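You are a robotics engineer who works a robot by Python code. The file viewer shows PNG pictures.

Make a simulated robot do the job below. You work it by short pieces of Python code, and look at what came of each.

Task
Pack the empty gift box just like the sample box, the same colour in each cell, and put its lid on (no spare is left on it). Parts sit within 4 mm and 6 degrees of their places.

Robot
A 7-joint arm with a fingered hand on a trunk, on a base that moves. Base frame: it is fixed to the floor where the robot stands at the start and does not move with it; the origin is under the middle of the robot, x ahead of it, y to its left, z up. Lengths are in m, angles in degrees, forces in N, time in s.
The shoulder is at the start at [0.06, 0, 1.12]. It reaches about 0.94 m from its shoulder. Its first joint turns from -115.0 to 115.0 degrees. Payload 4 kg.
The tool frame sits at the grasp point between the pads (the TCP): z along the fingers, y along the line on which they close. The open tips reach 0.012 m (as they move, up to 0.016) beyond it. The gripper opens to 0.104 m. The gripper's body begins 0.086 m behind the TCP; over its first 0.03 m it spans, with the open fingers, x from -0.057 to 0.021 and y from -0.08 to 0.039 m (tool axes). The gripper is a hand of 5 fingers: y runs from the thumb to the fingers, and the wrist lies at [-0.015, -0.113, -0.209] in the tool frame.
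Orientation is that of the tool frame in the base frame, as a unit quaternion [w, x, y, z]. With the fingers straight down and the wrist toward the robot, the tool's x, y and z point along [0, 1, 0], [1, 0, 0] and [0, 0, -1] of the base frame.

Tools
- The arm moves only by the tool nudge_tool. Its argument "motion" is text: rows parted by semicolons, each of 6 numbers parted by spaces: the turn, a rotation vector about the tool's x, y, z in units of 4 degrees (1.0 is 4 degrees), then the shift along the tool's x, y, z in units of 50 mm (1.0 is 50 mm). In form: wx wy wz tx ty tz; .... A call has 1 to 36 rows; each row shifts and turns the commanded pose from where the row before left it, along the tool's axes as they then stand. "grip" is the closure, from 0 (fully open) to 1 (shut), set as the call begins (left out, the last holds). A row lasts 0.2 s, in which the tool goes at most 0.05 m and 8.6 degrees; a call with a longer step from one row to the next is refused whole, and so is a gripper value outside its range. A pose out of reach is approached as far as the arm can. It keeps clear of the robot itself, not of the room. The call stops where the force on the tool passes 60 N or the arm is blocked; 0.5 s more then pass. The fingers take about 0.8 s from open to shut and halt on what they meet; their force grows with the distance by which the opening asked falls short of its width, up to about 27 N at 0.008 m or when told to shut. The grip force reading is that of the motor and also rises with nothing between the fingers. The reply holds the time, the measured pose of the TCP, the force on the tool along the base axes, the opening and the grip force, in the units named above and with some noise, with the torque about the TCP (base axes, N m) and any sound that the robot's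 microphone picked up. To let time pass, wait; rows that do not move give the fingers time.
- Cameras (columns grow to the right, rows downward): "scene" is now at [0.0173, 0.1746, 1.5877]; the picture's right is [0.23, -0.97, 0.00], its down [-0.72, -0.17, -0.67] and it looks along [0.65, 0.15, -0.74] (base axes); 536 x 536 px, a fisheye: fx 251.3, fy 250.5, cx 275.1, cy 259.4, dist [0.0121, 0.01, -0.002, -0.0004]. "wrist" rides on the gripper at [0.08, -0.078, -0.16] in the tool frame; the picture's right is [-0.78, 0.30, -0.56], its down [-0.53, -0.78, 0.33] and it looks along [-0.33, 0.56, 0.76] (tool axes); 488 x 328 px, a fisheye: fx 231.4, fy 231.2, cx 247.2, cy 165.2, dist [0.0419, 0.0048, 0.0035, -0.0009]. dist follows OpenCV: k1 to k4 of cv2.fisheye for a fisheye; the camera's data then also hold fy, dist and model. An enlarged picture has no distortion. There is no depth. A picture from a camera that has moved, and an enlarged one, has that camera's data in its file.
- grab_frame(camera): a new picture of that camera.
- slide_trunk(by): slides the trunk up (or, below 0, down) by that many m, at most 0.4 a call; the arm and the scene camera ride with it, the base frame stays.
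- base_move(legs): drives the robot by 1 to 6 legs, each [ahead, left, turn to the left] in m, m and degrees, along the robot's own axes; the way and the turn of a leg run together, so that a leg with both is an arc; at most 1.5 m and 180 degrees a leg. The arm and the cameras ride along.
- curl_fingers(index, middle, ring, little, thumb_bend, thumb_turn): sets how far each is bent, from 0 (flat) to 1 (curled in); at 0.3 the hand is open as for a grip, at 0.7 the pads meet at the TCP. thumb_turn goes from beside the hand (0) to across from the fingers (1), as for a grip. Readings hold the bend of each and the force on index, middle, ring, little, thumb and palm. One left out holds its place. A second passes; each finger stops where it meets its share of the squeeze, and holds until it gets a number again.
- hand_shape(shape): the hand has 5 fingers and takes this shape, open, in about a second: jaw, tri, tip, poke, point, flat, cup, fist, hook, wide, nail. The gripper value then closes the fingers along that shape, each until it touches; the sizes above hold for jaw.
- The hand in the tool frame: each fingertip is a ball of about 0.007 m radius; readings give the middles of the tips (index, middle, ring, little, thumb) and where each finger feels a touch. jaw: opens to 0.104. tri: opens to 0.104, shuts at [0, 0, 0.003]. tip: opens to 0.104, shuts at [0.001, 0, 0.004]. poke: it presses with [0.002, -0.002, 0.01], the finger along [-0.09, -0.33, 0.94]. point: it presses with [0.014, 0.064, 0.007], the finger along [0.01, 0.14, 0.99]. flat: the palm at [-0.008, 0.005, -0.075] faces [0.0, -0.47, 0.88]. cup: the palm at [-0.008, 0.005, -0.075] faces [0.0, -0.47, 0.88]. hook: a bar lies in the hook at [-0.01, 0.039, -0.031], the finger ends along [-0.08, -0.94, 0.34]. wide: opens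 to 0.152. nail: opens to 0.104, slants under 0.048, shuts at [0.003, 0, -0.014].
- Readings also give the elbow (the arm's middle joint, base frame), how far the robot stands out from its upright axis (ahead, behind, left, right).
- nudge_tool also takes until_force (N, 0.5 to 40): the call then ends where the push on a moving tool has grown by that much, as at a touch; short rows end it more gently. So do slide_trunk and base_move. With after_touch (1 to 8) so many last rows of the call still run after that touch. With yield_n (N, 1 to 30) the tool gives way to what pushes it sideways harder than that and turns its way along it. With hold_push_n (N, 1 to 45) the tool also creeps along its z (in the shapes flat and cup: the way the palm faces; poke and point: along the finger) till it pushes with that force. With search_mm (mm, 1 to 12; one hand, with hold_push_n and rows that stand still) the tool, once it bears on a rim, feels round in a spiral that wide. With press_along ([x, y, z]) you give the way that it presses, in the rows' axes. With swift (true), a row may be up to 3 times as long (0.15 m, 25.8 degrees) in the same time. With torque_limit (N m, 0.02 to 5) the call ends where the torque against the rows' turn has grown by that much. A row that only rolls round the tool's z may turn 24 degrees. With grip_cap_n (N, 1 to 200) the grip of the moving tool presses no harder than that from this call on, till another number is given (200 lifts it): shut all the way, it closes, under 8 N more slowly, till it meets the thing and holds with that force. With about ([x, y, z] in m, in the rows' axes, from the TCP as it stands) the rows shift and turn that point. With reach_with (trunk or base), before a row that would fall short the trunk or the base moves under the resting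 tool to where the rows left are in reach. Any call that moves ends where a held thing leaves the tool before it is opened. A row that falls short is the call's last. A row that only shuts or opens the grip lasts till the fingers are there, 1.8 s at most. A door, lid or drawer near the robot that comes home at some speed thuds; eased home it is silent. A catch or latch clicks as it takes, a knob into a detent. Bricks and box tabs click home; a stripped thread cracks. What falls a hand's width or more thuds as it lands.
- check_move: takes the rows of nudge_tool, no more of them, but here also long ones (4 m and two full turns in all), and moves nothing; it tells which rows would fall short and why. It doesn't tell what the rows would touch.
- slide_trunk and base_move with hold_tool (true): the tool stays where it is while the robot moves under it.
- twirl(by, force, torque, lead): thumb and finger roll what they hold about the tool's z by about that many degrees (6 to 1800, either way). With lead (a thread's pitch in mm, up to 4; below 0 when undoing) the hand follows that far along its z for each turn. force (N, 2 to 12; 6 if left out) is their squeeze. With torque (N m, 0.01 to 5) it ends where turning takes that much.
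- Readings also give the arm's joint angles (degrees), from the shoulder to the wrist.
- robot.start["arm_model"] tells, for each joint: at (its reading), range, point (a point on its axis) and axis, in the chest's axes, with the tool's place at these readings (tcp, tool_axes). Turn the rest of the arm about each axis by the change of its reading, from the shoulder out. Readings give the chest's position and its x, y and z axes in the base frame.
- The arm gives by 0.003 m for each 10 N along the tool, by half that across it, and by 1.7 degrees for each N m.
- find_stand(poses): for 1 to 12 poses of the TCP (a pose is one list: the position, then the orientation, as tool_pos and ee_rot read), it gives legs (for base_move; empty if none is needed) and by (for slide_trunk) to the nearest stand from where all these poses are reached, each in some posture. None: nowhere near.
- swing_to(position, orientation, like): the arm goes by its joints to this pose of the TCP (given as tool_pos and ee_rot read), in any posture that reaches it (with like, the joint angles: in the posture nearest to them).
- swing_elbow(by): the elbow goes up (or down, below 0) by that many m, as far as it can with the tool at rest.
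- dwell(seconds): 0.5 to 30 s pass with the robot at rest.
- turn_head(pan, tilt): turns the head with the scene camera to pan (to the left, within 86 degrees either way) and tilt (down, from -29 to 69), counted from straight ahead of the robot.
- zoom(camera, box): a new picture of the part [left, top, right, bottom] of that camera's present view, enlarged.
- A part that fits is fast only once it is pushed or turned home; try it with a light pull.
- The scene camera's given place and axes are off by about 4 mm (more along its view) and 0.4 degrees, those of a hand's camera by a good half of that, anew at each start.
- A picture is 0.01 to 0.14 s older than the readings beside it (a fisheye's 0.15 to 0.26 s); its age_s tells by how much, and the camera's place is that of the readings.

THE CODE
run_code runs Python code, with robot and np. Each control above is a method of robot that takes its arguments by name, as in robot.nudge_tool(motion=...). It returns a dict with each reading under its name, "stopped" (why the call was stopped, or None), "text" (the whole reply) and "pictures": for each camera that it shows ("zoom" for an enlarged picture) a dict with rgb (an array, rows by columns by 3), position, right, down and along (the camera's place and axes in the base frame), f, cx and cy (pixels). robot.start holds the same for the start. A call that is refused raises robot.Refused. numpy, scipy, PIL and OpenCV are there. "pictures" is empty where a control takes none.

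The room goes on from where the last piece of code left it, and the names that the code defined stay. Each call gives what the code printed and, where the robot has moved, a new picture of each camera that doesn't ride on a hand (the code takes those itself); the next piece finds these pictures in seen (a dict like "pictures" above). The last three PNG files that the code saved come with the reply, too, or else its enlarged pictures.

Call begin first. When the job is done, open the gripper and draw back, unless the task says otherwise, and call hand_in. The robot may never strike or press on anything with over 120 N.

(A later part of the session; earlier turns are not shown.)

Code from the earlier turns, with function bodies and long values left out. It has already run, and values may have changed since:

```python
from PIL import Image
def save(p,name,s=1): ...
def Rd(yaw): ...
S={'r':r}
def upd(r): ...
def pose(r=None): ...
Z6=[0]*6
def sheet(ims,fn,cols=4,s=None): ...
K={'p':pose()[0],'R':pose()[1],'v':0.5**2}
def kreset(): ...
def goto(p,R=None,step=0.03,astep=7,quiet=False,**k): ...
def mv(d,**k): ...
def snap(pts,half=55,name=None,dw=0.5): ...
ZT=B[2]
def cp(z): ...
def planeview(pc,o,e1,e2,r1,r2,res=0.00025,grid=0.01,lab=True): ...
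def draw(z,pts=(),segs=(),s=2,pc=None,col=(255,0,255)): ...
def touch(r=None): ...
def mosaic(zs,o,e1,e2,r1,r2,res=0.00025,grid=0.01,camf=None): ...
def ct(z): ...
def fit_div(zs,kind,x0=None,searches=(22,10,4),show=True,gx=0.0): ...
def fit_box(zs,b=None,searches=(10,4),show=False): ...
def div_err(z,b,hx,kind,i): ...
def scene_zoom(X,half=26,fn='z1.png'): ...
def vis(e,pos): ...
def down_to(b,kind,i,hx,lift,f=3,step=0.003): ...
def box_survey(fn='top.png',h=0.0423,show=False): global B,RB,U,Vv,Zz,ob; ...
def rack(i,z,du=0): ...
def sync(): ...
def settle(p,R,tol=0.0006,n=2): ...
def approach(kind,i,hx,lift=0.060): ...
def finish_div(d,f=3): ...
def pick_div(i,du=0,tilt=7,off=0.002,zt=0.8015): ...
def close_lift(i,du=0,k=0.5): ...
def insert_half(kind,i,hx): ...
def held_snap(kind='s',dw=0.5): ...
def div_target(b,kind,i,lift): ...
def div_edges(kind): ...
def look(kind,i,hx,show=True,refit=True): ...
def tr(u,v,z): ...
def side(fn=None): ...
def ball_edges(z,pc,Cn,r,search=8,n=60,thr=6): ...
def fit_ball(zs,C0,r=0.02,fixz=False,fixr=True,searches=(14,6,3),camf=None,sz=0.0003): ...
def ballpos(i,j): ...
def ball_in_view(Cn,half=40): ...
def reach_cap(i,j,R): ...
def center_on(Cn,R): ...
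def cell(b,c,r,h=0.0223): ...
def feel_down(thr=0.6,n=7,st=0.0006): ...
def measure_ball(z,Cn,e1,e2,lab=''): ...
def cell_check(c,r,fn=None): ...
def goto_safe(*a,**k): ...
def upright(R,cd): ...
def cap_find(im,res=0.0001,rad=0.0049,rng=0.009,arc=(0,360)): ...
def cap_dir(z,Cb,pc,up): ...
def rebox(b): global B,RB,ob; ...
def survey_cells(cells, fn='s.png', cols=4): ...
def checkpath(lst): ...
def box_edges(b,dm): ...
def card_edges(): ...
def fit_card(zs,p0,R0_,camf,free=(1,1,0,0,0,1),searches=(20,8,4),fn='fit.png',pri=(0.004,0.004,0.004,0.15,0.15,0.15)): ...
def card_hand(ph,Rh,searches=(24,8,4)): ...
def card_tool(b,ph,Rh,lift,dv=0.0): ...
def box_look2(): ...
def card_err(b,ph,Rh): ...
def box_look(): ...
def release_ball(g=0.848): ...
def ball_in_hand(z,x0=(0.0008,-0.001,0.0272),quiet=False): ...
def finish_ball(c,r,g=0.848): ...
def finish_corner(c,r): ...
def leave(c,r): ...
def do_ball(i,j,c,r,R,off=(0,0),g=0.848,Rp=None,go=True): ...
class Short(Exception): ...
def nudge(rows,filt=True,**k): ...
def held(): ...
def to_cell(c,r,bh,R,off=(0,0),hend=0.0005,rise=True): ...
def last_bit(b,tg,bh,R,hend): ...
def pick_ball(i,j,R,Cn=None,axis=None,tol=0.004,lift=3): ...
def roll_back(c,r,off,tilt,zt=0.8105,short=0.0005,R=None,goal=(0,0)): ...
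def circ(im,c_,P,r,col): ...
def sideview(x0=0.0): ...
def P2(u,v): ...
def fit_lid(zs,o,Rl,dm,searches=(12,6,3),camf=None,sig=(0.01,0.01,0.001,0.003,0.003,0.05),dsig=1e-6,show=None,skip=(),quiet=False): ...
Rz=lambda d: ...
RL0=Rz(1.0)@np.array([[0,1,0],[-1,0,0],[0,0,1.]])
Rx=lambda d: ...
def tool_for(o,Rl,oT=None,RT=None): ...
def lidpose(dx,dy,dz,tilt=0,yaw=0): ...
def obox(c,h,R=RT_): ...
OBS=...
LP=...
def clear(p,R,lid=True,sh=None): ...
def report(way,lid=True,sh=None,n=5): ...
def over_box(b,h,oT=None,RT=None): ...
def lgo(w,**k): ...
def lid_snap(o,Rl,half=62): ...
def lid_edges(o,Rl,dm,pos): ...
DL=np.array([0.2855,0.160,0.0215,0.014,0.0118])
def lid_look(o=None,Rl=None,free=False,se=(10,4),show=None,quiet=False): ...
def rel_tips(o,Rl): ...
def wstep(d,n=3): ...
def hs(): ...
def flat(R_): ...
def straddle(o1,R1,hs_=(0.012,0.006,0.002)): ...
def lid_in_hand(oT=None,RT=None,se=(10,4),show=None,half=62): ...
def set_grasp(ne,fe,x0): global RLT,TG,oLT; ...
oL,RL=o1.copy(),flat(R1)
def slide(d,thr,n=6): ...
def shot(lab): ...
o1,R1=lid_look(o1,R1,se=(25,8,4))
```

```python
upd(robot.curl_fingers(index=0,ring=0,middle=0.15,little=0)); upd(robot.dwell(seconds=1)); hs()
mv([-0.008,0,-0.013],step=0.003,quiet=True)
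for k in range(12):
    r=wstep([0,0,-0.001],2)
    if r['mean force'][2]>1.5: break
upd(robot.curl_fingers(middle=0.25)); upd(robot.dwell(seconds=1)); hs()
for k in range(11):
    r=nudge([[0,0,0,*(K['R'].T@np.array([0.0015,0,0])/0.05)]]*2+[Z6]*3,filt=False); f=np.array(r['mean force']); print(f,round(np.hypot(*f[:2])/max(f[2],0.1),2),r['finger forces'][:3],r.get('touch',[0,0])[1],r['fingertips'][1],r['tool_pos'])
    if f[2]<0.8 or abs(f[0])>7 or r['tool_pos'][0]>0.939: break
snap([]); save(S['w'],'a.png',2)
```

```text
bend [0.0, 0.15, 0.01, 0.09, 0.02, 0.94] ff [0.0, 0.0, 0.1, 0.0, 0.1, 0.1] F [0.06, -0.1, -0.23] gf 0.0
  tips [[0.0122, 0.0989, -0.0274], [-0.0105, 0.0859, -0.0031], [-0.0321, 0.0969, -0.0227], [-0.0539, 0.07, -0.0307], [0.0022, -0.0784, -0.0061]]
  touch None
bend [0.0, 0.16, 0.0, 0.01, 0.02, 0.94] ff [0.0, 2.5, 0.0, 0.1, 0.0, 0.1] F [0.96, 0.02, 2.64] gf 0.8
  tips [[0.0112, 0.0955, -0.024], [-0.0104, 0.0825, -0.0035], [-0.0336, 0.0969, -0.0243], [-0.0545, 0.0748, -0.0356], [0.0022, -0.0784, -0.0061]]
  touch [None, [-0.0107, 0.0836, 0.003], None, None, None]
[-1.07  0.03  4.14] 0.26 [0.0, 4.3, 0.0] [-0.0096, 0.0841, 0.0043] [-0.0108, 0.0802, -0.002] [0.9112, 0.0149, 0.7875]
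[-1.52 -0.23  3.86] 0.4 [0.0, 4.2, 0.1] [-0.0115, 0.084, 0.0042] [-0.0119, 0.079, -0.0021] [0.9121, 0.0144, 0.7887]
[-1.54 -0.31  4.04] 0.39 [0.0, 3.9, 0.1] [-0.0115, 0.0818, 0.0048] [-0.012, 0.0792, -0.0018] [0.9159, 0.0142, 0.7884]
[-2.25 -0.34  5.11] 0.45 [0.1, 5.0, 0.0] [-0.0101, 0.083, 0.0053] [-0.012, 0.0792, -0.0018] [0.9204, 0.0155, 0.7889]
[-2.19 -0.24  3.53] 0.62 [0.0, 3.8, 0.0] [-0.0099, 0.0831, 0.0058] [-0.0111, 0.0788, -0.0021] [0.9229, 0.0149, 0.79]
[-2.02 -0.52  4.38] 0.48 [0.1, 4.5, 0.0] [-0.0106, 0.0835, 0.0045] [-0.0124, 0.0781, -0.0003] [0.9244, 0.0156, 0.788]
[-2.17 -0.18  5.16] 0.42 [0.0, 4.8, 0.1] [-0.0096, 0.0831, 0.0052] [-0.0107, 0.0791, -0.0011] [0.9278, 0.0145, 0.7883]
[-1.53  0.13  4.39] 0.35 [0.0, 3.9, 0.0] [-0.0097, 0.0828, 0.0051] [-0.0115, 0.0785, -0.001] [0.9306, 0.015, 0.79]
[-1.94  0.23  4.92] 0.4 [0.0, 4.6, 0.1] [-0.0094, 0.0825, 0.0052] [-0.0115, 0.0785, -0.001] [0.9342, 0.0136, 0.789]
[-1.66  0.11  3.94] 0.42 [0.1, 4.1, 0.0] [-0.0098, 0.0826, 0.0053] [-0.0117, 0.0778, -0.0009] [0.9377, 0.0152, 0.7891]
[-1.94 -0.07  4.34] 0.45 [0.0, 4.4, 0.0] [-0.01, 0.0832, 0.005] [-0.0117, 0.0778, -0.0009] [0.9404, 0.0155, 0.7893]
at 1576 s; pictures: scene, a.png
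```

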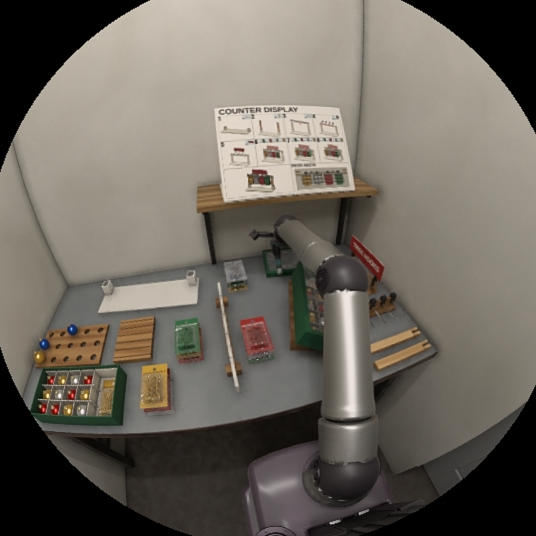

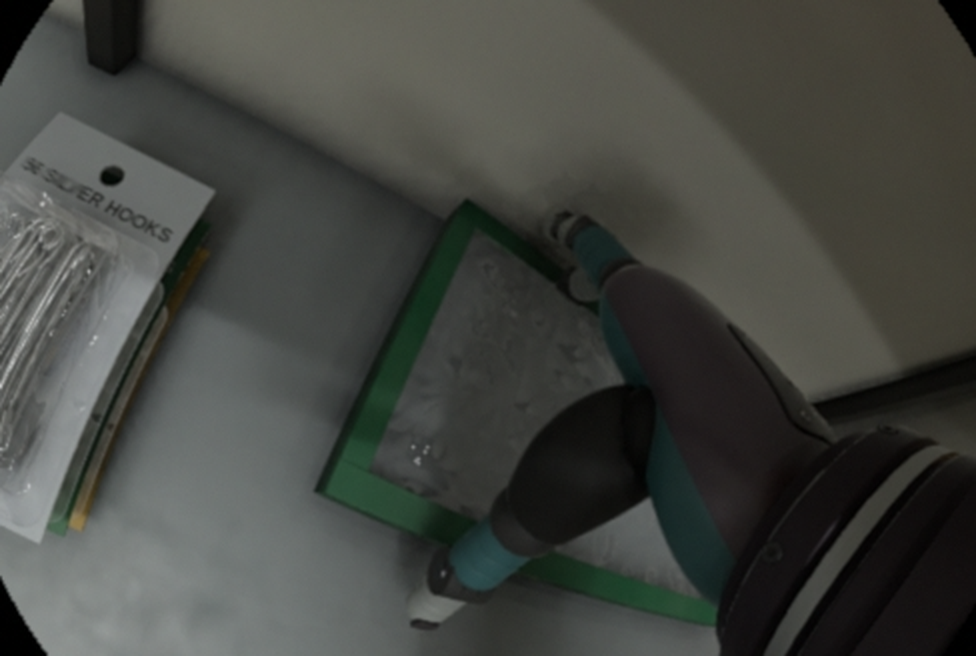

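```python
wstep([-0.003,0,0.006],0); wstep([-0.02,0,0.014],0); wstep([-0.025,0,0.002],1); touch()
upd(robot.hand_shape(shape='flat')); nudge([Z6]*2,grip_cap_n=200,filt=False); hs(); kreset(); print(K['p'])
goto([0.878,0.015,0.776],step=0.005,until_force=2)
for k in range(12):
    r=wstep([0,0,-0.001],2)
    if r['mean force'][2]>3: break
hs()
for k in range(12):
    r=nudge([[0,0,0,*(K['R'].T@np.array([0.0015,0,0])/0.05)]]*2+[Z6]*3,filt=False); f=np.array(r['mean force']); print(f,round(np.hypot(*f[:2])/max(f[2],0.1),2),r['finger forces'][:3],r.get('touch',[0,0])[1],r['fingertips'][1],r['tool_pos'])
    if f[2]<0.8 or abs(f[0])>9 or r['tool_pos'][0]>0.925: break
snap([]); save(S['w'],'a.png',2)
```

```text
touch None ff [0.0, 0.0, 0.0, 0.0, 0.1, 0.1] F [0.1, -0.8, 0.4] w 0.1602 p [0.8929, 0.0147, 0.8092]
bend [0.0, 0.01, 0.0, 0.01, 0.7, 0.0] ff [0.0, 0.0, 0.1, 0.0, 0.0, 0.0] F [-0.02, 0.08, -0.34] gf 0.1
  tips [[0.0112, 0.0955, -0.024], [-0.0106, 0.1055, -0.0179], [-0.0336, 0.0969, -0.0243], [-0.0545, 0.0748, -0.0356], [0.0406, 0.0557, -0.047]]
  touch None
[0.8927 0.0148 0.8094]
t1582 p [0.8773 0.0132 0.7765] yaw -4.9 z [-0.035  0.003 -0.999] F [0.3, 0.1, -0.2] T [0.03, -0.02, 0.03] w 0.0961 gf 0.1 ff [0.1, 0.0, 0.0, 0.0, 0.0, 0.0] stop None
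bend [0.0, 0.0, 0.0, 0.01, 0.7, 0.0] ff [0.1, 4.4, 0.1, 0.1, 0.0, 0.0] F [-0.24, 0.02, 4.14] gf 0.1
  tips [[0.0112, 0.0955, -0.024], [-0.0111, 0.1064, -0.0195], [-0.0336, 0.0969, -0.0243], [-0.0545, 0.0748, -0.0356], [0.0406, 0.0557, -0.047]]
  touch [None, [-0.011, 0.1053, -0.0156], None, None, None]
[-2.34 -0.61  5.18] 0.47 [0.1, 5.4, 0.0] [-0.0107, 0.1055, -0.0133] [-0.0103, 0.1055, -0.0179] [0.8807, 0.0143, 0.7703]
[-3.39  0.07  5.05] 0.67 [0.1, 4.4, 0.1] [-0.0101, 0.1043, -0.0145] [-0.0108, 0.1052, -0.0193] [0.8832, 0.015, 0.7705]
[-2.72 -0.09  4.83] 0.56 [0.1, 4.0, 0.1] [-0.0117, 0.1055, -0.0142] [-0.0116, 0.1061, -0.0191] [0.886, 0.0153, 0.7706]
[-2.16 -0.28  3.82] 0.57 [0.0, 3.7, 0.0] [-0.0112, 0.1073, -0.015] [-0.0108, 0.1068, -0.0197] [0.89, 0.0151, 0.7685]
[-2.69 -0.02  4.41] 0.61 [0.0, 4.3, 0.0] [-0.0112, 0.1058, -0.0132] [-0.0109, 0.106, -0.019] [0.8938, 0.0145, 0.77]
[-2.22  0.11  3.76] 0.59 [0.0, 3.6, 0.0] [-0.0114, 0.1072, -0.0148] [-0.011, 0.1068, -0.0196] [0.8953, 0.0151, 0.7701]
[-1.94  0.12  3.63] 0.54 [0.0, 3.6, 0.0] [-0.0116, 0.1055, -0.0149] [-0.0108, 0.1063, -0.021] [0.8986, 0.0135, 0.7705]
[-2.32 -0.17  4.71] 0.49 [0.0, 4.4, 0.1] [-0.0111, 0.1053, -0.0143] [-0.0102, 0.1058, -0.0196] [0.9013, 0.0124, 0.7703]
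[-2.27 -0.64  3.65] 0.65 [0.0, 3.4, 0.1] [-0.0107, 0.1058, -0.0152] [-0.0109, 0.1062, -0.0191] [0.9047, 0.0134, 0.7703]
[-2.13 -0.26  3.19] 0.67 [0.0, 2.7, 0.0] [-0.0105, 0.1076, -0.0157] [-0.0104, 0.1077, -0.0213] [0.9084, 0.0145, 0.7703]
[-1.74 -0.06  3.93] 0.44 [0.0, 4.0, 0.0] [-0.0106, 0.1039, -0.0128] [-0.0111, 0.1047, -0.0179] [0.9108, 0.0143, 0.7704]
[-1.52 -0.46  3.81] 0.42 [0.0, 2.8, 0.1] [-0.0101, 0.107, -0.0151] [-0.0109, 0.1071, -0.0203] [0.915, 0.0143, 0.7689]
at 1604 s; pictures: scene, a.png
```

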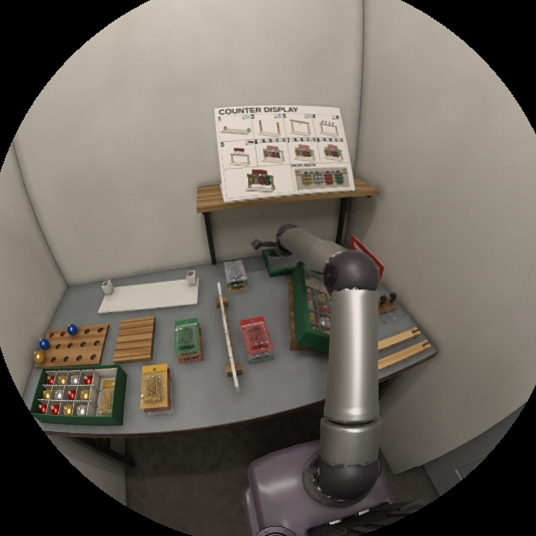

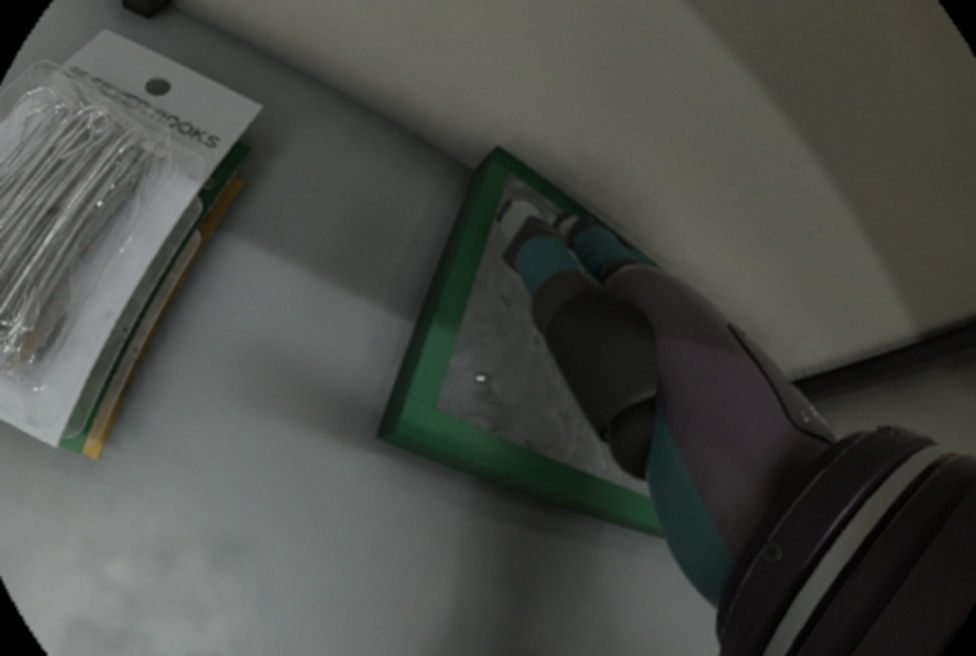

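```python
wstep([-0.003,0,0.006],0); wstep([-0.01,0,0.014],0); wstep([-0.01,0,0.012],1); touch(); kreset()
goto([0.90,-0.02,0.805],Rd(0),step=0.01,quiet=True)
upd(robot.curl_fingers(index=0,middle=0,ring=0,little=0,thumb_bend=0,thumb_turn=1)); upd(robot.dwell(seconds=1))
o1,R1=lid_look(np.array([0.972,-0.033,ZT]),flat(Rz(2)@RL0),se=(40,20,8,4)); print(o1,np.degrees(np.arctan2(R1[1,1],R1[0,1])))
Image.fromarray(mosaic(S['lz'],o1+[0,0,DL[2]],R1[:,0],R1[:,1],(-0.2,0.16),(-0.1,0.11),0.00025,0.01)).save('a.png')
```

```text
touch None ff [0.0, 0.0, 0.0, 0.0, 0.0, 0.1] F [-0.1, -0.1, -0.7] w 0.0961 p [0.8905, 0.0138, 0.7992]
lid d [-3.02  6.86 -1.01] rot [-0.06 -0.11 -0.95] dm [285.5 160.   21.5  14.   11.8] med 0.18 n 213 ['bl-1', 'tl-1', 'tl1', 'ts1', 'wl-1', 'wl1']
[ 0.969  -0.0261  0.7604] 2.0471218655963277
at 1611 s; pictures: scene, a.png
```

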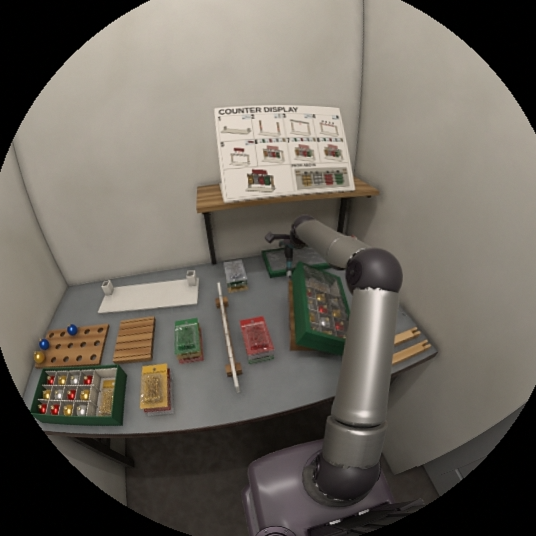

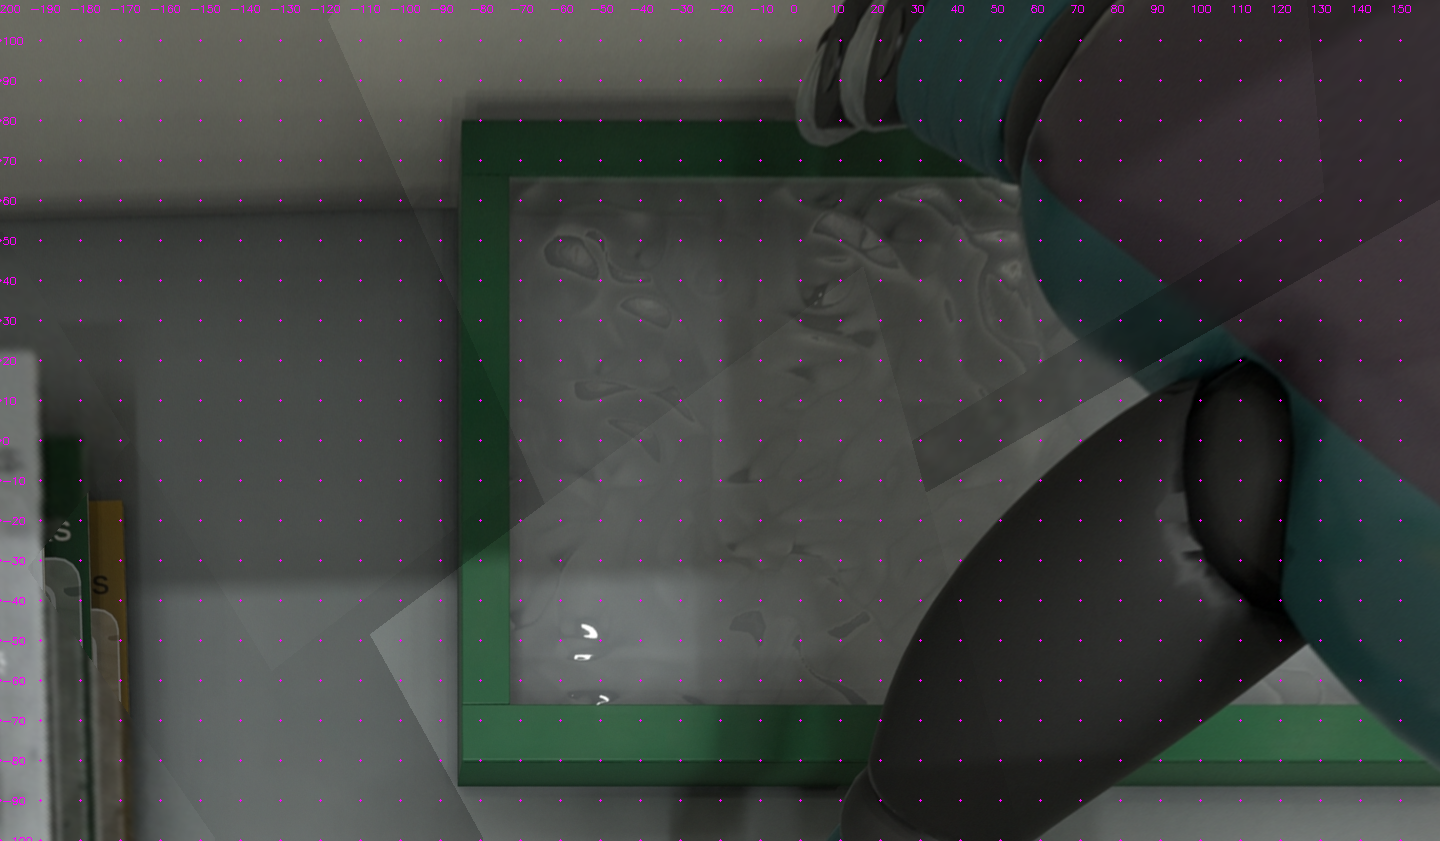

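```python
o1,R1=lid_look(o1+R1[:,0]*0.058,R1,se=(12,8,4)); print(o1,np.degrees(np.arctan2(R1[1,1],R1[0,1]))); oL,RL=o1.copy(),flat(R1); oL[2]=ZT
upd(robot.hand_shape(shape='flat'))
Rf=Rd(2); tipf=np.array([-0.011,0.1055,-0.0185])
X=oL+RL@np.array([0.0,0.052,DL[2]+0.006])
for d in ([0,0,0.02],[0,0,0],[0,0.035,0],[0,0.07,0]):
    c,L,j6=clear(X+d-Rf@tipf,Rf,False); print(round(L,2),round(j6),[(k_,int(v*1000)) for k_,v in sorted(c.items(),key=lambda t:t[1])[:4]])
goto(X+[0,0,0.02]-Rf@tipf,Rf,step=0.012,quiet=True); goto(X+[0,0,0.004]-Rf@tipf,Rf,step=0.004,quiet=True)
for k in range(12):
    r=wstep([0,0,-0.001],2)
    if r['mean force'][2]>2.5: break
hs()
for k in range(4):
    r=nudge([[0,0,0,*(K['R'].T@np.array([-0.0001,0.003,0])/0.05)]]*5+[Z6]*3,filt=False); f=np.array(r['mean force']); print(f,r['finger forces'][:3],r['tool_pos'])
    if f[2]<0.8 or np.abs(f).max()>8: break
wstep([0,0,0.006],0); wstep([-0.005,0,0.018],1); kreset()
snap([]); Image.fromarray(planeview(cp(S['w']),oL+[0,0,DL[2]],RL[:,0],RL[:,1],(-0.28,0.1),(-0.1,0.11),0.0003,0.01)).save('a.png')
```

```text
lid d [-0.06 -0.08 -0.01] rot [0.13 0.07 0.05] dm [285.5 160.   21.5  14.   11.8] med 0.2 n 425 ['bl-1', 'tl-1', 'tl1', 'ts-1', 'wl-1', 'wl1', 'ws-1']
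[ 0.971  -0.0842  0.7604] 2.100523472327076
0.63 42 [('sample', 28), ('wall', 29), ('shelf', 41), ('stand', 46)]
0.63 40 [('wall', 29), ('sample', 30), ('stand', 46), ('shelf', 58)]
0.62 38 [('sample', 20), ('wall', 26), ('stand', 48), ('shelf', 57)]
0.62 37 [('sample', 14), ('wall', 24), ('stand', 51), ('shelf', 56)]
bend [0.0, 0.0, 0.0, 0.01, 0.7, 0.0] ff [0.0, 3.7, 0.0, 0.1, 0.0, 0.0] F [0.29, -0.39, 2.8] gf 0.1
  tips [[0.0112, 0.0955, -0.024], [-0.0108, 0.1072, -0.0201], [-0.0336, 0.0969, -0.0243], [-0.0545, 0.0748, -0.0356], [0.0415, 0.0567, -0.0466]]
  touch [None, [-0.0118, 0.1068, -0.0154], None, None, None]
[ 0.16 -1.33  3.93] [0.0, 3.8, 0.0] [0.9168, -0.061, 0.7668]
[-0.19 -0.81  3.64] [0.1, 3.5, 0.0] [0.9164, -0.0458, 0.7658]
[ 0.07 -1.3   3.69] [0.0, 4.0, 0.0] [0.9163, -0.0312, 0.7652]
[ 0.41 -1.25  3.88] [0.1, 3.8, 0.0] [0.9142, -0.0164, 0.7655]
at 1633 s; pictures: scene, a.png
```

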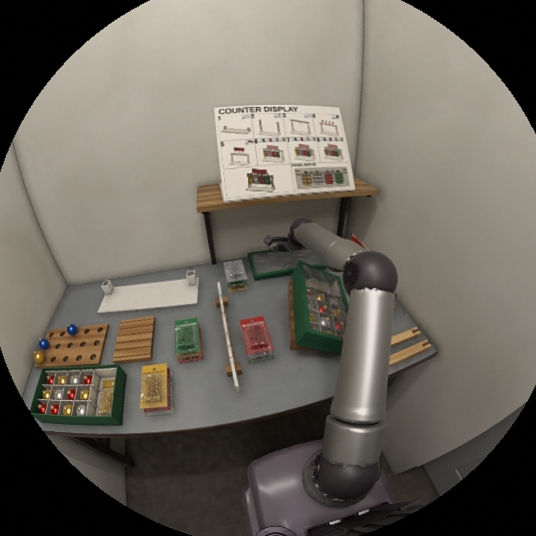

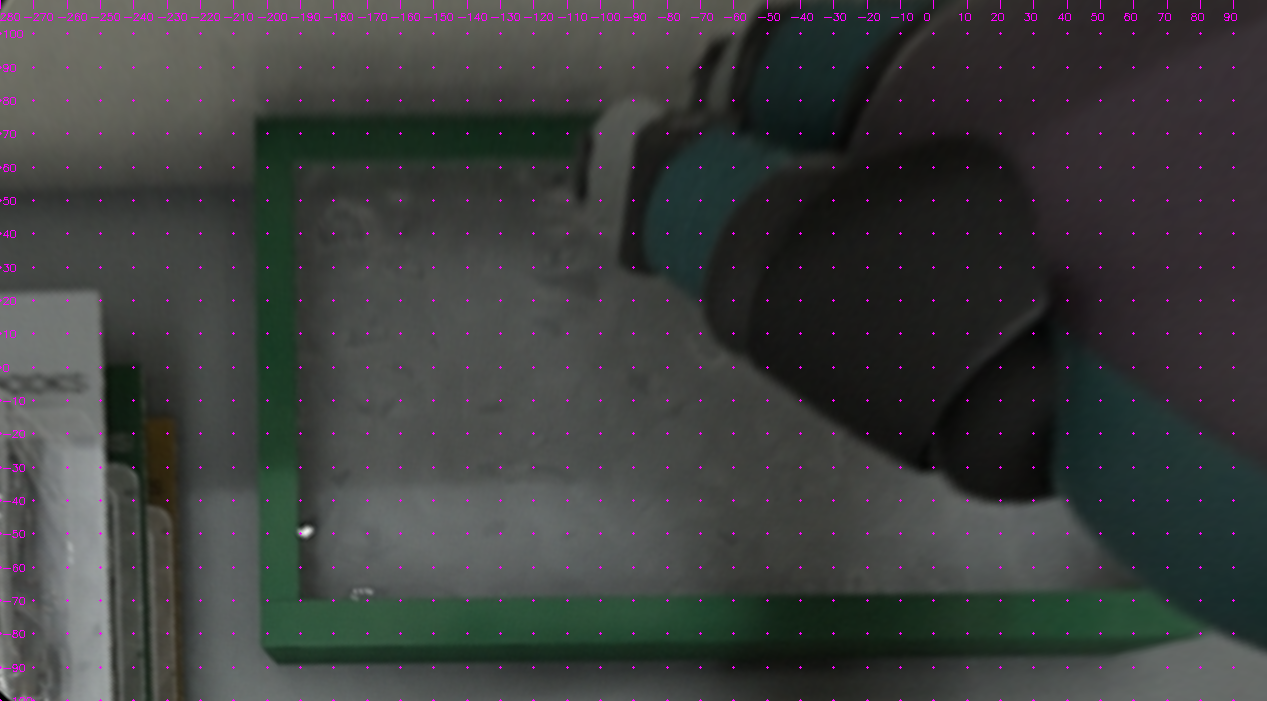

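```python
o1,R1=lid_look(oL+RL@np.array([-0.0598,-0.003,0]),Rz(0.6)@RL,se=(12,8,4)); print(o1,np.degrees(np.arctan2(R1[1,1],R1[0,1]))); oL,RL=o1.copy(),flat(R1); oL[2]=ZT
goto([0.90,0.03,0.815],Rd(2),step=0.012,quiet=True); goto([0.88,0.06,0.84],Rd(2)@Rx(-10),step=0.012,quiet=True); goto([0.80,0.12,0.90],Rd(2)@Rx(-10),quiet=True); goto([0.68,0.25,0.95],Rd(10),quiet=True)
goto([0.62,0.35,1.0],Rd(30),quiet=True); goto([0.58,0.48,1.06],Rd(115)); print(S['r']['joint angles'])
r=robot.turn_head(pan=25,tilt=28); upd(r); kreset(); ims=[]
for sh_ in ('tri','jaw','tip'):
    upd(robot.hand_shape(shape=sh_))
    for g in (0.6,0.72,0.8):
        nudge([Z6]*4,grip=g); print(S['r']['gripper_width'],end=' '); shot('%s %.2f'%(sh_,g))
sheet([i[:,200:900] for i in ims],'a.png',cols=3,s=0.7)
```

```text
lid d [ 1.01  0.28 -1.29] rot [ 0.05 -0.15  0.02] dm [285.5 160.   21.5  14.   11.8] med 0.13 n 479 ['bl-1', 'tl-1', 'tl1', 'ts-1', 'wl-1', 'wl1', 'ws-1']
[ 0.9668 -0.0243  0.7601] 2.7231436748520133
t1646 p [0.5795 0.4786 1.0614] yaw 115.0 z [ 0.003  0.003 -1.   ] F [-0.7, -0.6, -0.1] T [-0.01, -0.03, 0.01] w 0.0962 gf 0.1 ff [0.0, 0.0, 0.1, 0.1, 0.0, 0.0] stop None
[-24.1, 45.9, 56.3, 24.5, -8.1, 99.6, -56.5]
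0.0415 tri 0.60 [0.54, 0.54, 0.95, 0.96, 0.54, 1.0] [[9.4, 28.0, 3.9], [-8.4, 27.9, 4.1], [-24.8, -6.9, -56.3], [-36.7, -8.6, -62.0], [-0.4, -29.4, 2.6]]
0.0286 tri 0.72 [0.59, 0.59, 0.95, 0.96, 0.59, 1.0] [[8.3, 20.9, 4.2], [-8.5, 21.7, 3.2], [-24.7, -7.2, -55.4], [-36.1, -7.9, -62.2], [-0.3, -23.0, 3.3]]
0.0173 tri 0.80 [0.62, 0.63, 0.95, 0.96, 0.64, 1.0] [[8.4, 17.3, 3.9], [-9.2, 17.5, 3.7], [-25.0, -6.8, -54.4], [-36.1, -7.9, -62.2], [-0.4, -18.0, 2.9]]
0.0418 jaw 0.60 [0.54, 0.54, 0.54, 0.54, 0.54, 1.0] [[5.9, 28.2, 4.2], [-10.6, 27.8, 4.0], [-27.1, 29.1, -0.6], [-43.5, 31.2, -12.6], [0.2, -29.6, 3.0]]
0.0279 jaw 0.72 [0.59, 0.59, 0.58, 0.59, 0.59, 1.0] [[6.6, 22.1, 4.1], [-11.1, 22.4, 4.5], [-27.1, 22.3, 0.3], [-42.8, 23.7, -12.4], [-0.4, -23.4, 2.7]]
0.0202 jaw 0.80 [0.62, 0.62, 0.62, 0.62, 0.62, 1.0] [[5.9, 17.0, 3.7], [-10.8, 18.0, 4.8], [-27.2, 17.9, 0.0], [-42.8, 19.9, -12.0], [0.0, -18.2, 2.2]]
0.0401 tip 0.60 [0.53, 0.93, 0.95, 0.96, 0.55, 1.0] [[-0.1, 27.3, 3.2], [-9.5, -4.6, -47.0], [-25.0, -6.7, -54.6], [-36.2, -8.1, -62.7], [0.0, -29.0, 3.0]]
0.0287 tip 0.72 [0.58, 0.93, 0.95, 0.96, 0.58, 1.0] [[-0.1, 21.4, 4.2], [-9.5, -4.6, -47.0], [-25.0, -6.7, -54.6], [-35.9, -8.4, -61.0], [0.5, -22.6, 3.5]]
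0.0189 tip 0.80 [0.61, 0.93, 0.95, 0.96, 0.63, 1.0] [[-0.1, 17.2, 4.1], [-9.5, -4.6, -47.0], [-25.0, -6.7, -54.6], [-35.9, -8.4, -61.0], [0.2, -18.3, 2.7]]
at 1669 s; pictures: scene, z1.png, a.png
```

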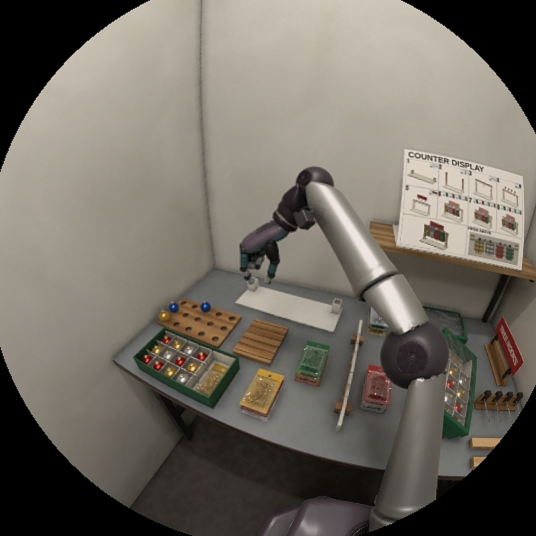

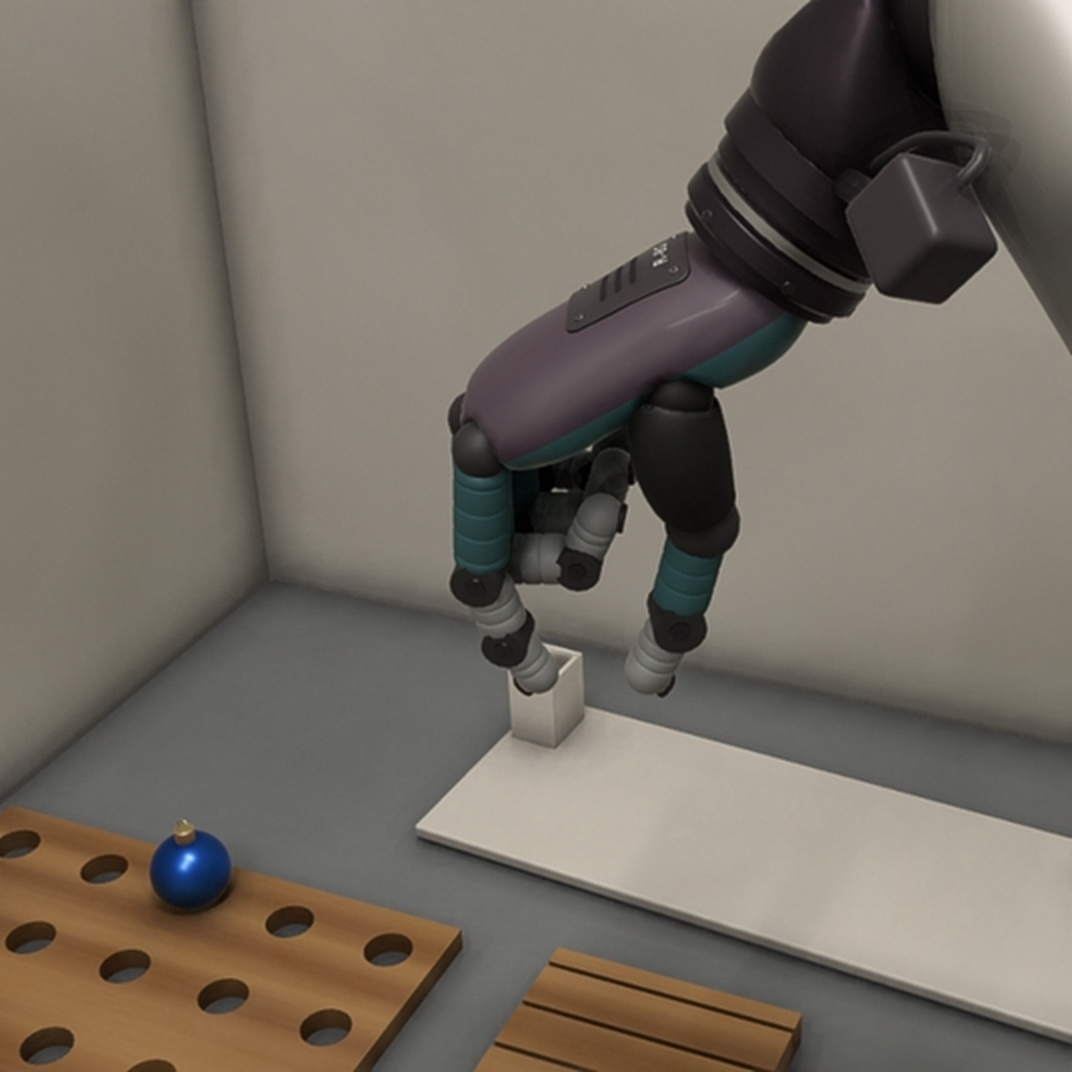

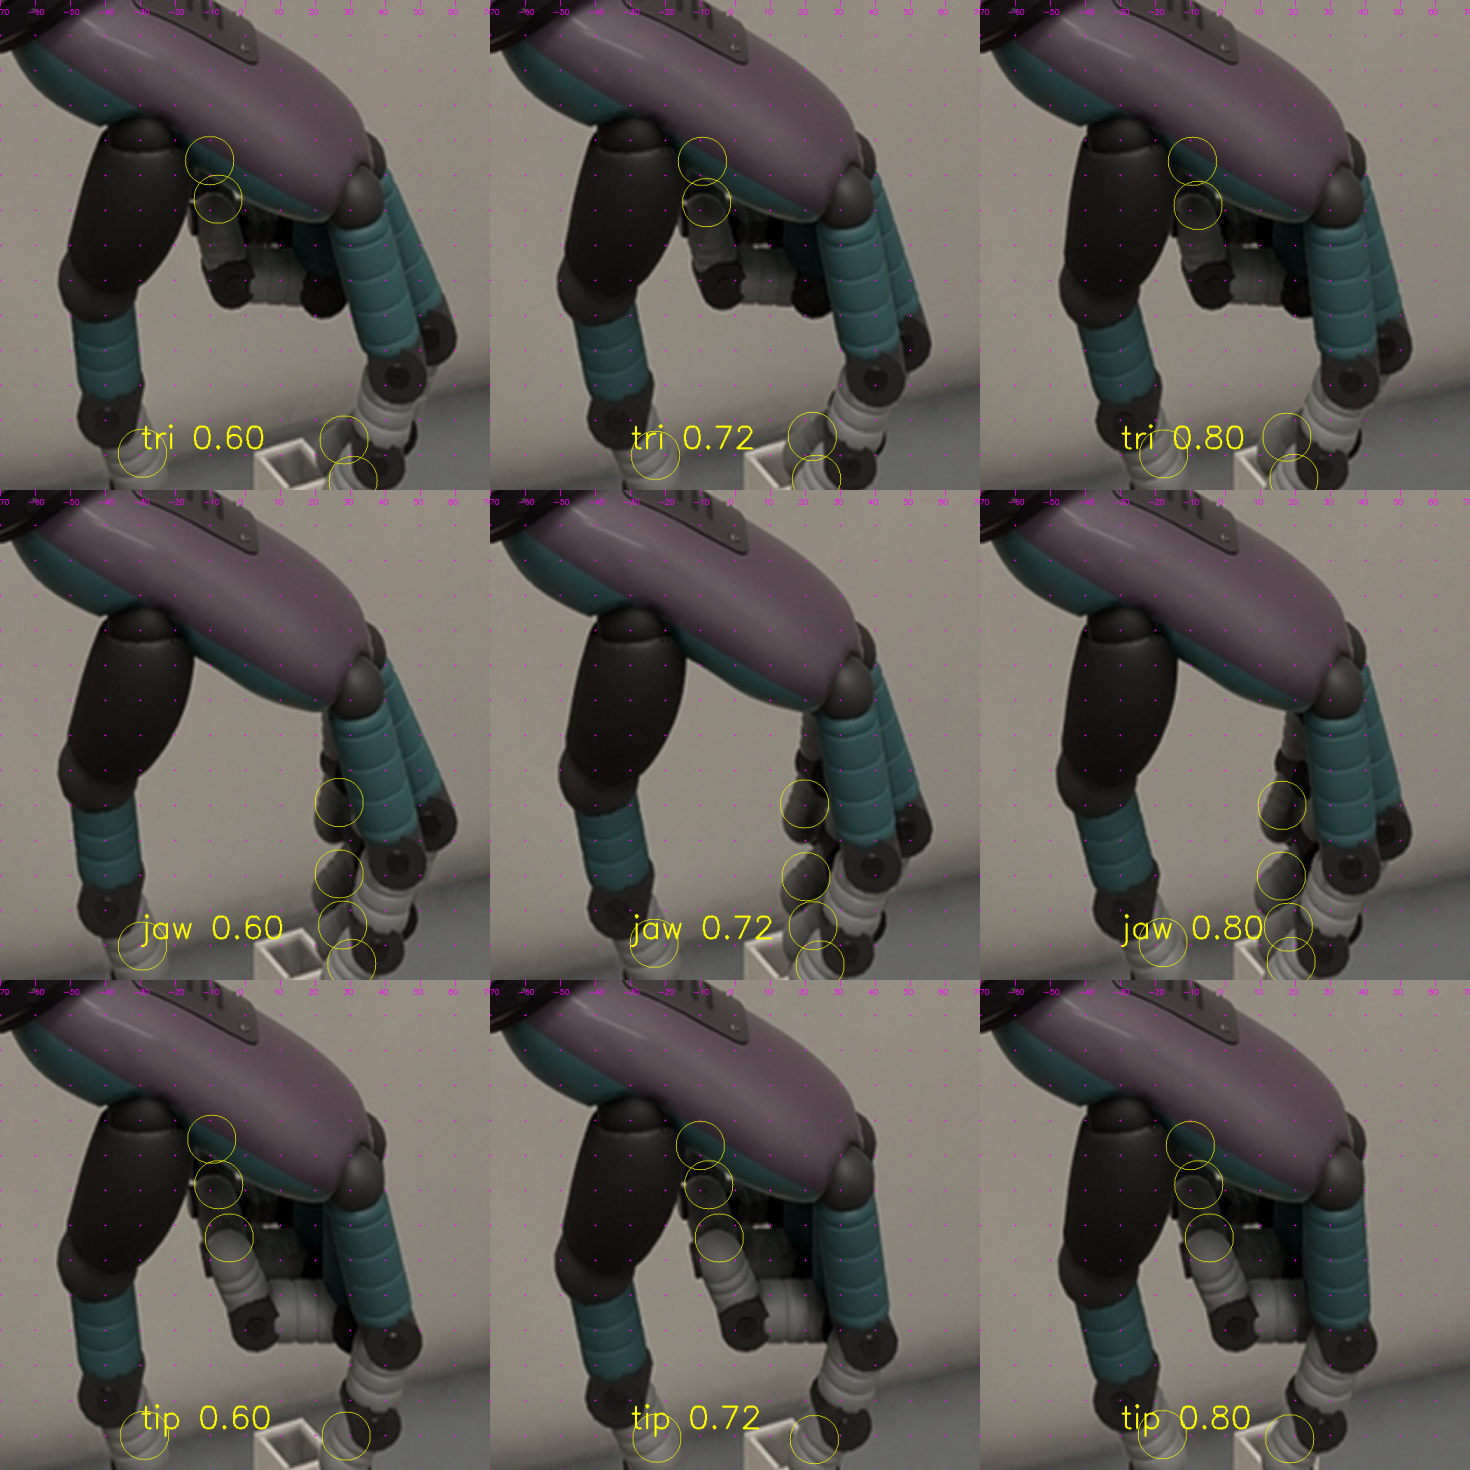

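```python
upd(robot.hand_shape(shape='tri')); TT={}
for g in (0.0,0.15,0.33,0.5,0.7,0.85,1.0):
    r=nudge([Z6]*5,grip=g,grip_cap_n=10); TT[g]=np.array(r['fingertips']); print(g,r['gripper_width'],(TT[g]*1000).round(1).tolist())
    if g in(0.33,1.0):
        p,R=pose(); z=scene_zoom(p+R@np.array([0,0.0,-0.03]),50,'z1.png'); ims.append(planeview(z,p,R[:,1],-R[:,2],(-0.07,0.07),(-0.025,0.09),0.0002,0.01))
nudge([Z6]*5,grip=0.33)
sheet(ims[-2:],'a.png',cols=2)
WY=3.78; NW=Rz(WY)@np.array([1.,0,0]); UW=Rz(WY)@np.array([0,-1.,0]); W0=np.array([1.055,-0.0243,ZT])
def Rpsi(psi,yaw=WY): return Rd(yaw)@Rx(-psi)
def tilted(th,u=0):   # lid leaning in the wall corner
    t=np.radians(th); ev=NW*np.cos(t)-np.array([0,0,np.sin(t)]); ew=NW*np.sin(t)+np.array([0,0,np.cos(t)])
    Pb=W0-NW*DL[2]*np.sin(t)+UW*u; return Pb-ev*DL[1]/2,np.c_[UW,ev,ew]
def hand_sph(w):
    h=w/2+0.007; k=w/0.07
    s=[((-0.015,-0.113,-0.209),0.044),((-0.015,-0.071,-0.153),0.038),((-0.015,-0.09,-0.18),0.036),((0.09,-0.09,-0.175),0.033)]+[((x,y,z),0.02) for x in(-0.04,-0.015,0.005) for y,z in((-0.04,-0.125),(-0.005,-0.10),(0.022,-0.078))]
    s+=[((x,0.034+0.02*k,-0.03),0.011) for x in(-0.01,0.01)]+[((x,h,0.004),0.008) for x in(-0.009,0.009)]+[((x,y,-0.036),0.009) for x in(-0.028,-0.044) for y in(-0.002,0.024)]
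    s+=[((0,-h,0.003),0.007),((0,-0.021-0.024*k,-0.015),0.009),((0,-0.034-0.012*k,-0.046),0.012),((0,-0.032,-0.07),0.018)]
    return np.array([a for a,b in s]),np.array([b for a,b in s])
OBS['wall']=obox([1.055+0.1,-0.018,1.0],[0.1,1.2,1]); OBS['table']=obox([0.72,0.24,ZT-0.02],[0.352,0.66,0.02])
def clear2(p,R,w,lid=None,sh=None,skip=()):
    sh=np.array(S['r']['chest position'])+[0.06,0,0] if sh is None else sh
    C,r=hand_sph(w); C=p+C@R.T; wv=C[0]; d=wv-sh; L=np.linalg.norm(d); up=np.array([0,0,1.])-d*d[2]/L**2; up/=np.linalg.norm(up)
    el=sh+d/2+up*np.sqrt(max(0.35**2-L*L/4,0)); C=np.r_[C,np.linspace(wv,el,10)]; r=np.r_[r,[0.044]*10]
    a=R@[0,0.6,0.8]; f=(wv-el)/np.linalg.norm(wv-el); j6=np.degrees(np.arccos(f@a))*np.sign(f[2]-a[2])
    if lid is not None: C=np.r_[C,lid[0]+LP@lid[1].T]; r=np.r_[r,np.zeros(len(LP))]
    out={}
    for k,(c,h,Rb) in OBS.items():
        if k in skip: continue
        q=np.abs((C-c)@Rb)-h; out[k]=(np.linalg.norm(np.maximum(q,0),axis=1)+np.minimum(q.max(1),0)-r).min()
    return out,L,j6
def cs(c,n=4): return [(k,int(v*1000)) for k,v in sorted(c.items(),key=lambda t:t[1])[:n]]
TH=TT[0.33][4].copy(); print(TH)
def roll_pose(th,psi,uc=-0.066,s0=0.007,psi0=17,r=0.0062,yaw=WY-6):
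    o,Rl=tilted(th); Nb=o+Rl@np.array([uc,-DL[1]/2,0]); rot=np.radians(th+psi-psi0); s=s0-r*rot
    C=Nb+Rl@np.array([0,-r,s]) if s>0 else Nb-r*Rl@np.array([0,np.cos(-s/r),np.sin(-s/r)])
    R=Rpsi(psi,yaw); return C-R@TH,R
SH=np.array([0.2,0.05,1.15])
for th,psi in ((0,17),(10,17),(20,22),(30,30),(40,38),(50,46),(60,54),(68,60)):
    p,R=roll_pose(th,psi); c,L,j6=clear2(p,R,0.07,None,SH); print(th,psi,p.round(3),round(L,2),round(j6),cs(c,5))
```

```text
0.0 0.0965 [[9.2, 59.1, 2.9], [-9.1, 59.0, 4.9], [-25.0, -6.7, -54.6], [-35.9, -8.4, -61.0], [-0.8, -59.1, 1.0]]
0.15 0.0848 [[9.3, 51.1, 4.8], [-8.7, 51.8, 3.6], [-25.0, -6.7, -54.6], [-35.9, -8.4, -61.0], [0.4, -51.7, 2.6]]
0.33 0.0671 [[8.2, 41.5, 3.6], [-8.0, 41.8, 3.6], [-24.7, -7.0, -56.3], [-38.0, -7.3, -62.3], [-0.9, -42.0, 2.9]]
0.5 0.0523 [[7.6, 32.2, 4.2], [-9.3, 33.0, 3.3], [-25.5, -7.0, -54.8], [-37.3, -8.3, -60.7], [0.4, -33.8, 3.2]]
0.7 0.0287 [[10.5, 23.0, 5.9], [-8.9, 22.4, 4.6], [-25.5, -7.0, -54.8], [-36.1, -7.5, -62.1], [0.0, -23.7, 3.1]]
0.85 0.015 [[8.7, 14.8, 4.2], [-9.5, 15.0, 3.9], [-25.5, -7.0, -54.8], [-36.2, -8.6, -60.7], [0.4, -16.4, 3.1]]
1.0 0.0002 [[8.4, 0.1, 3.5], [-9.0, 1.8, 4.1], [-25.2, -5.7, -63.5], [-37.0, -6.0, -69.3], [-1.0, -4.8, 2.8]]
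[-0.0009 -0.042   0.0029]
0 17 [0.924 0.03  0.783] 0.59 -16 [('table', 0), ('sample', 7), ('stand', 57), ('silver', 68), ('wall', 72)]
10 17 [0.924 0.03  0.811] 0.58 -15 [('sample', 21), ('table', 27), ('wall', 72), ('stand', 80), ('shelf', 87)]
20 22 [0.927 0.03  0.841] 0.57 -21 [('sample', 35), ('table', 53), ('wall', 73), ('shelf', 83), ('stand', 89)]
30 30 [0.932 0.031 0.87 ] 0.55 -31 [('sample', 45), ('wall', 71), ('shelf', 77), ('table', 78), ('poster', 91)]
40 38 [0.941 0.032 0.897] 0.55 -40 [('sample', 52), ('wall', 65), ('shelf', 73), ('poster', 87), ('table', 100)]
50 46 [0.954 0.033 0.92 ] 0.55 -49 [('sample', 54), ('wall', 56), ('shelf', 59), ('poster', 70), ('silver', 111)]
60 54 [0.969 0.035 0.938] 0.56 -56 [('wall', 45), ('shelf', 46), ('sample', 48), ('poster', 57), ('stand', 105)]
68 60 [0.984 0.036 0.95 ] 0.58 -61 [('wall', 34), ('sample', 38), ('shelf', 41), ('poster', 52), ('stand', 92)]
at 1686 s; pictures: scene, z1.png, a.png
```

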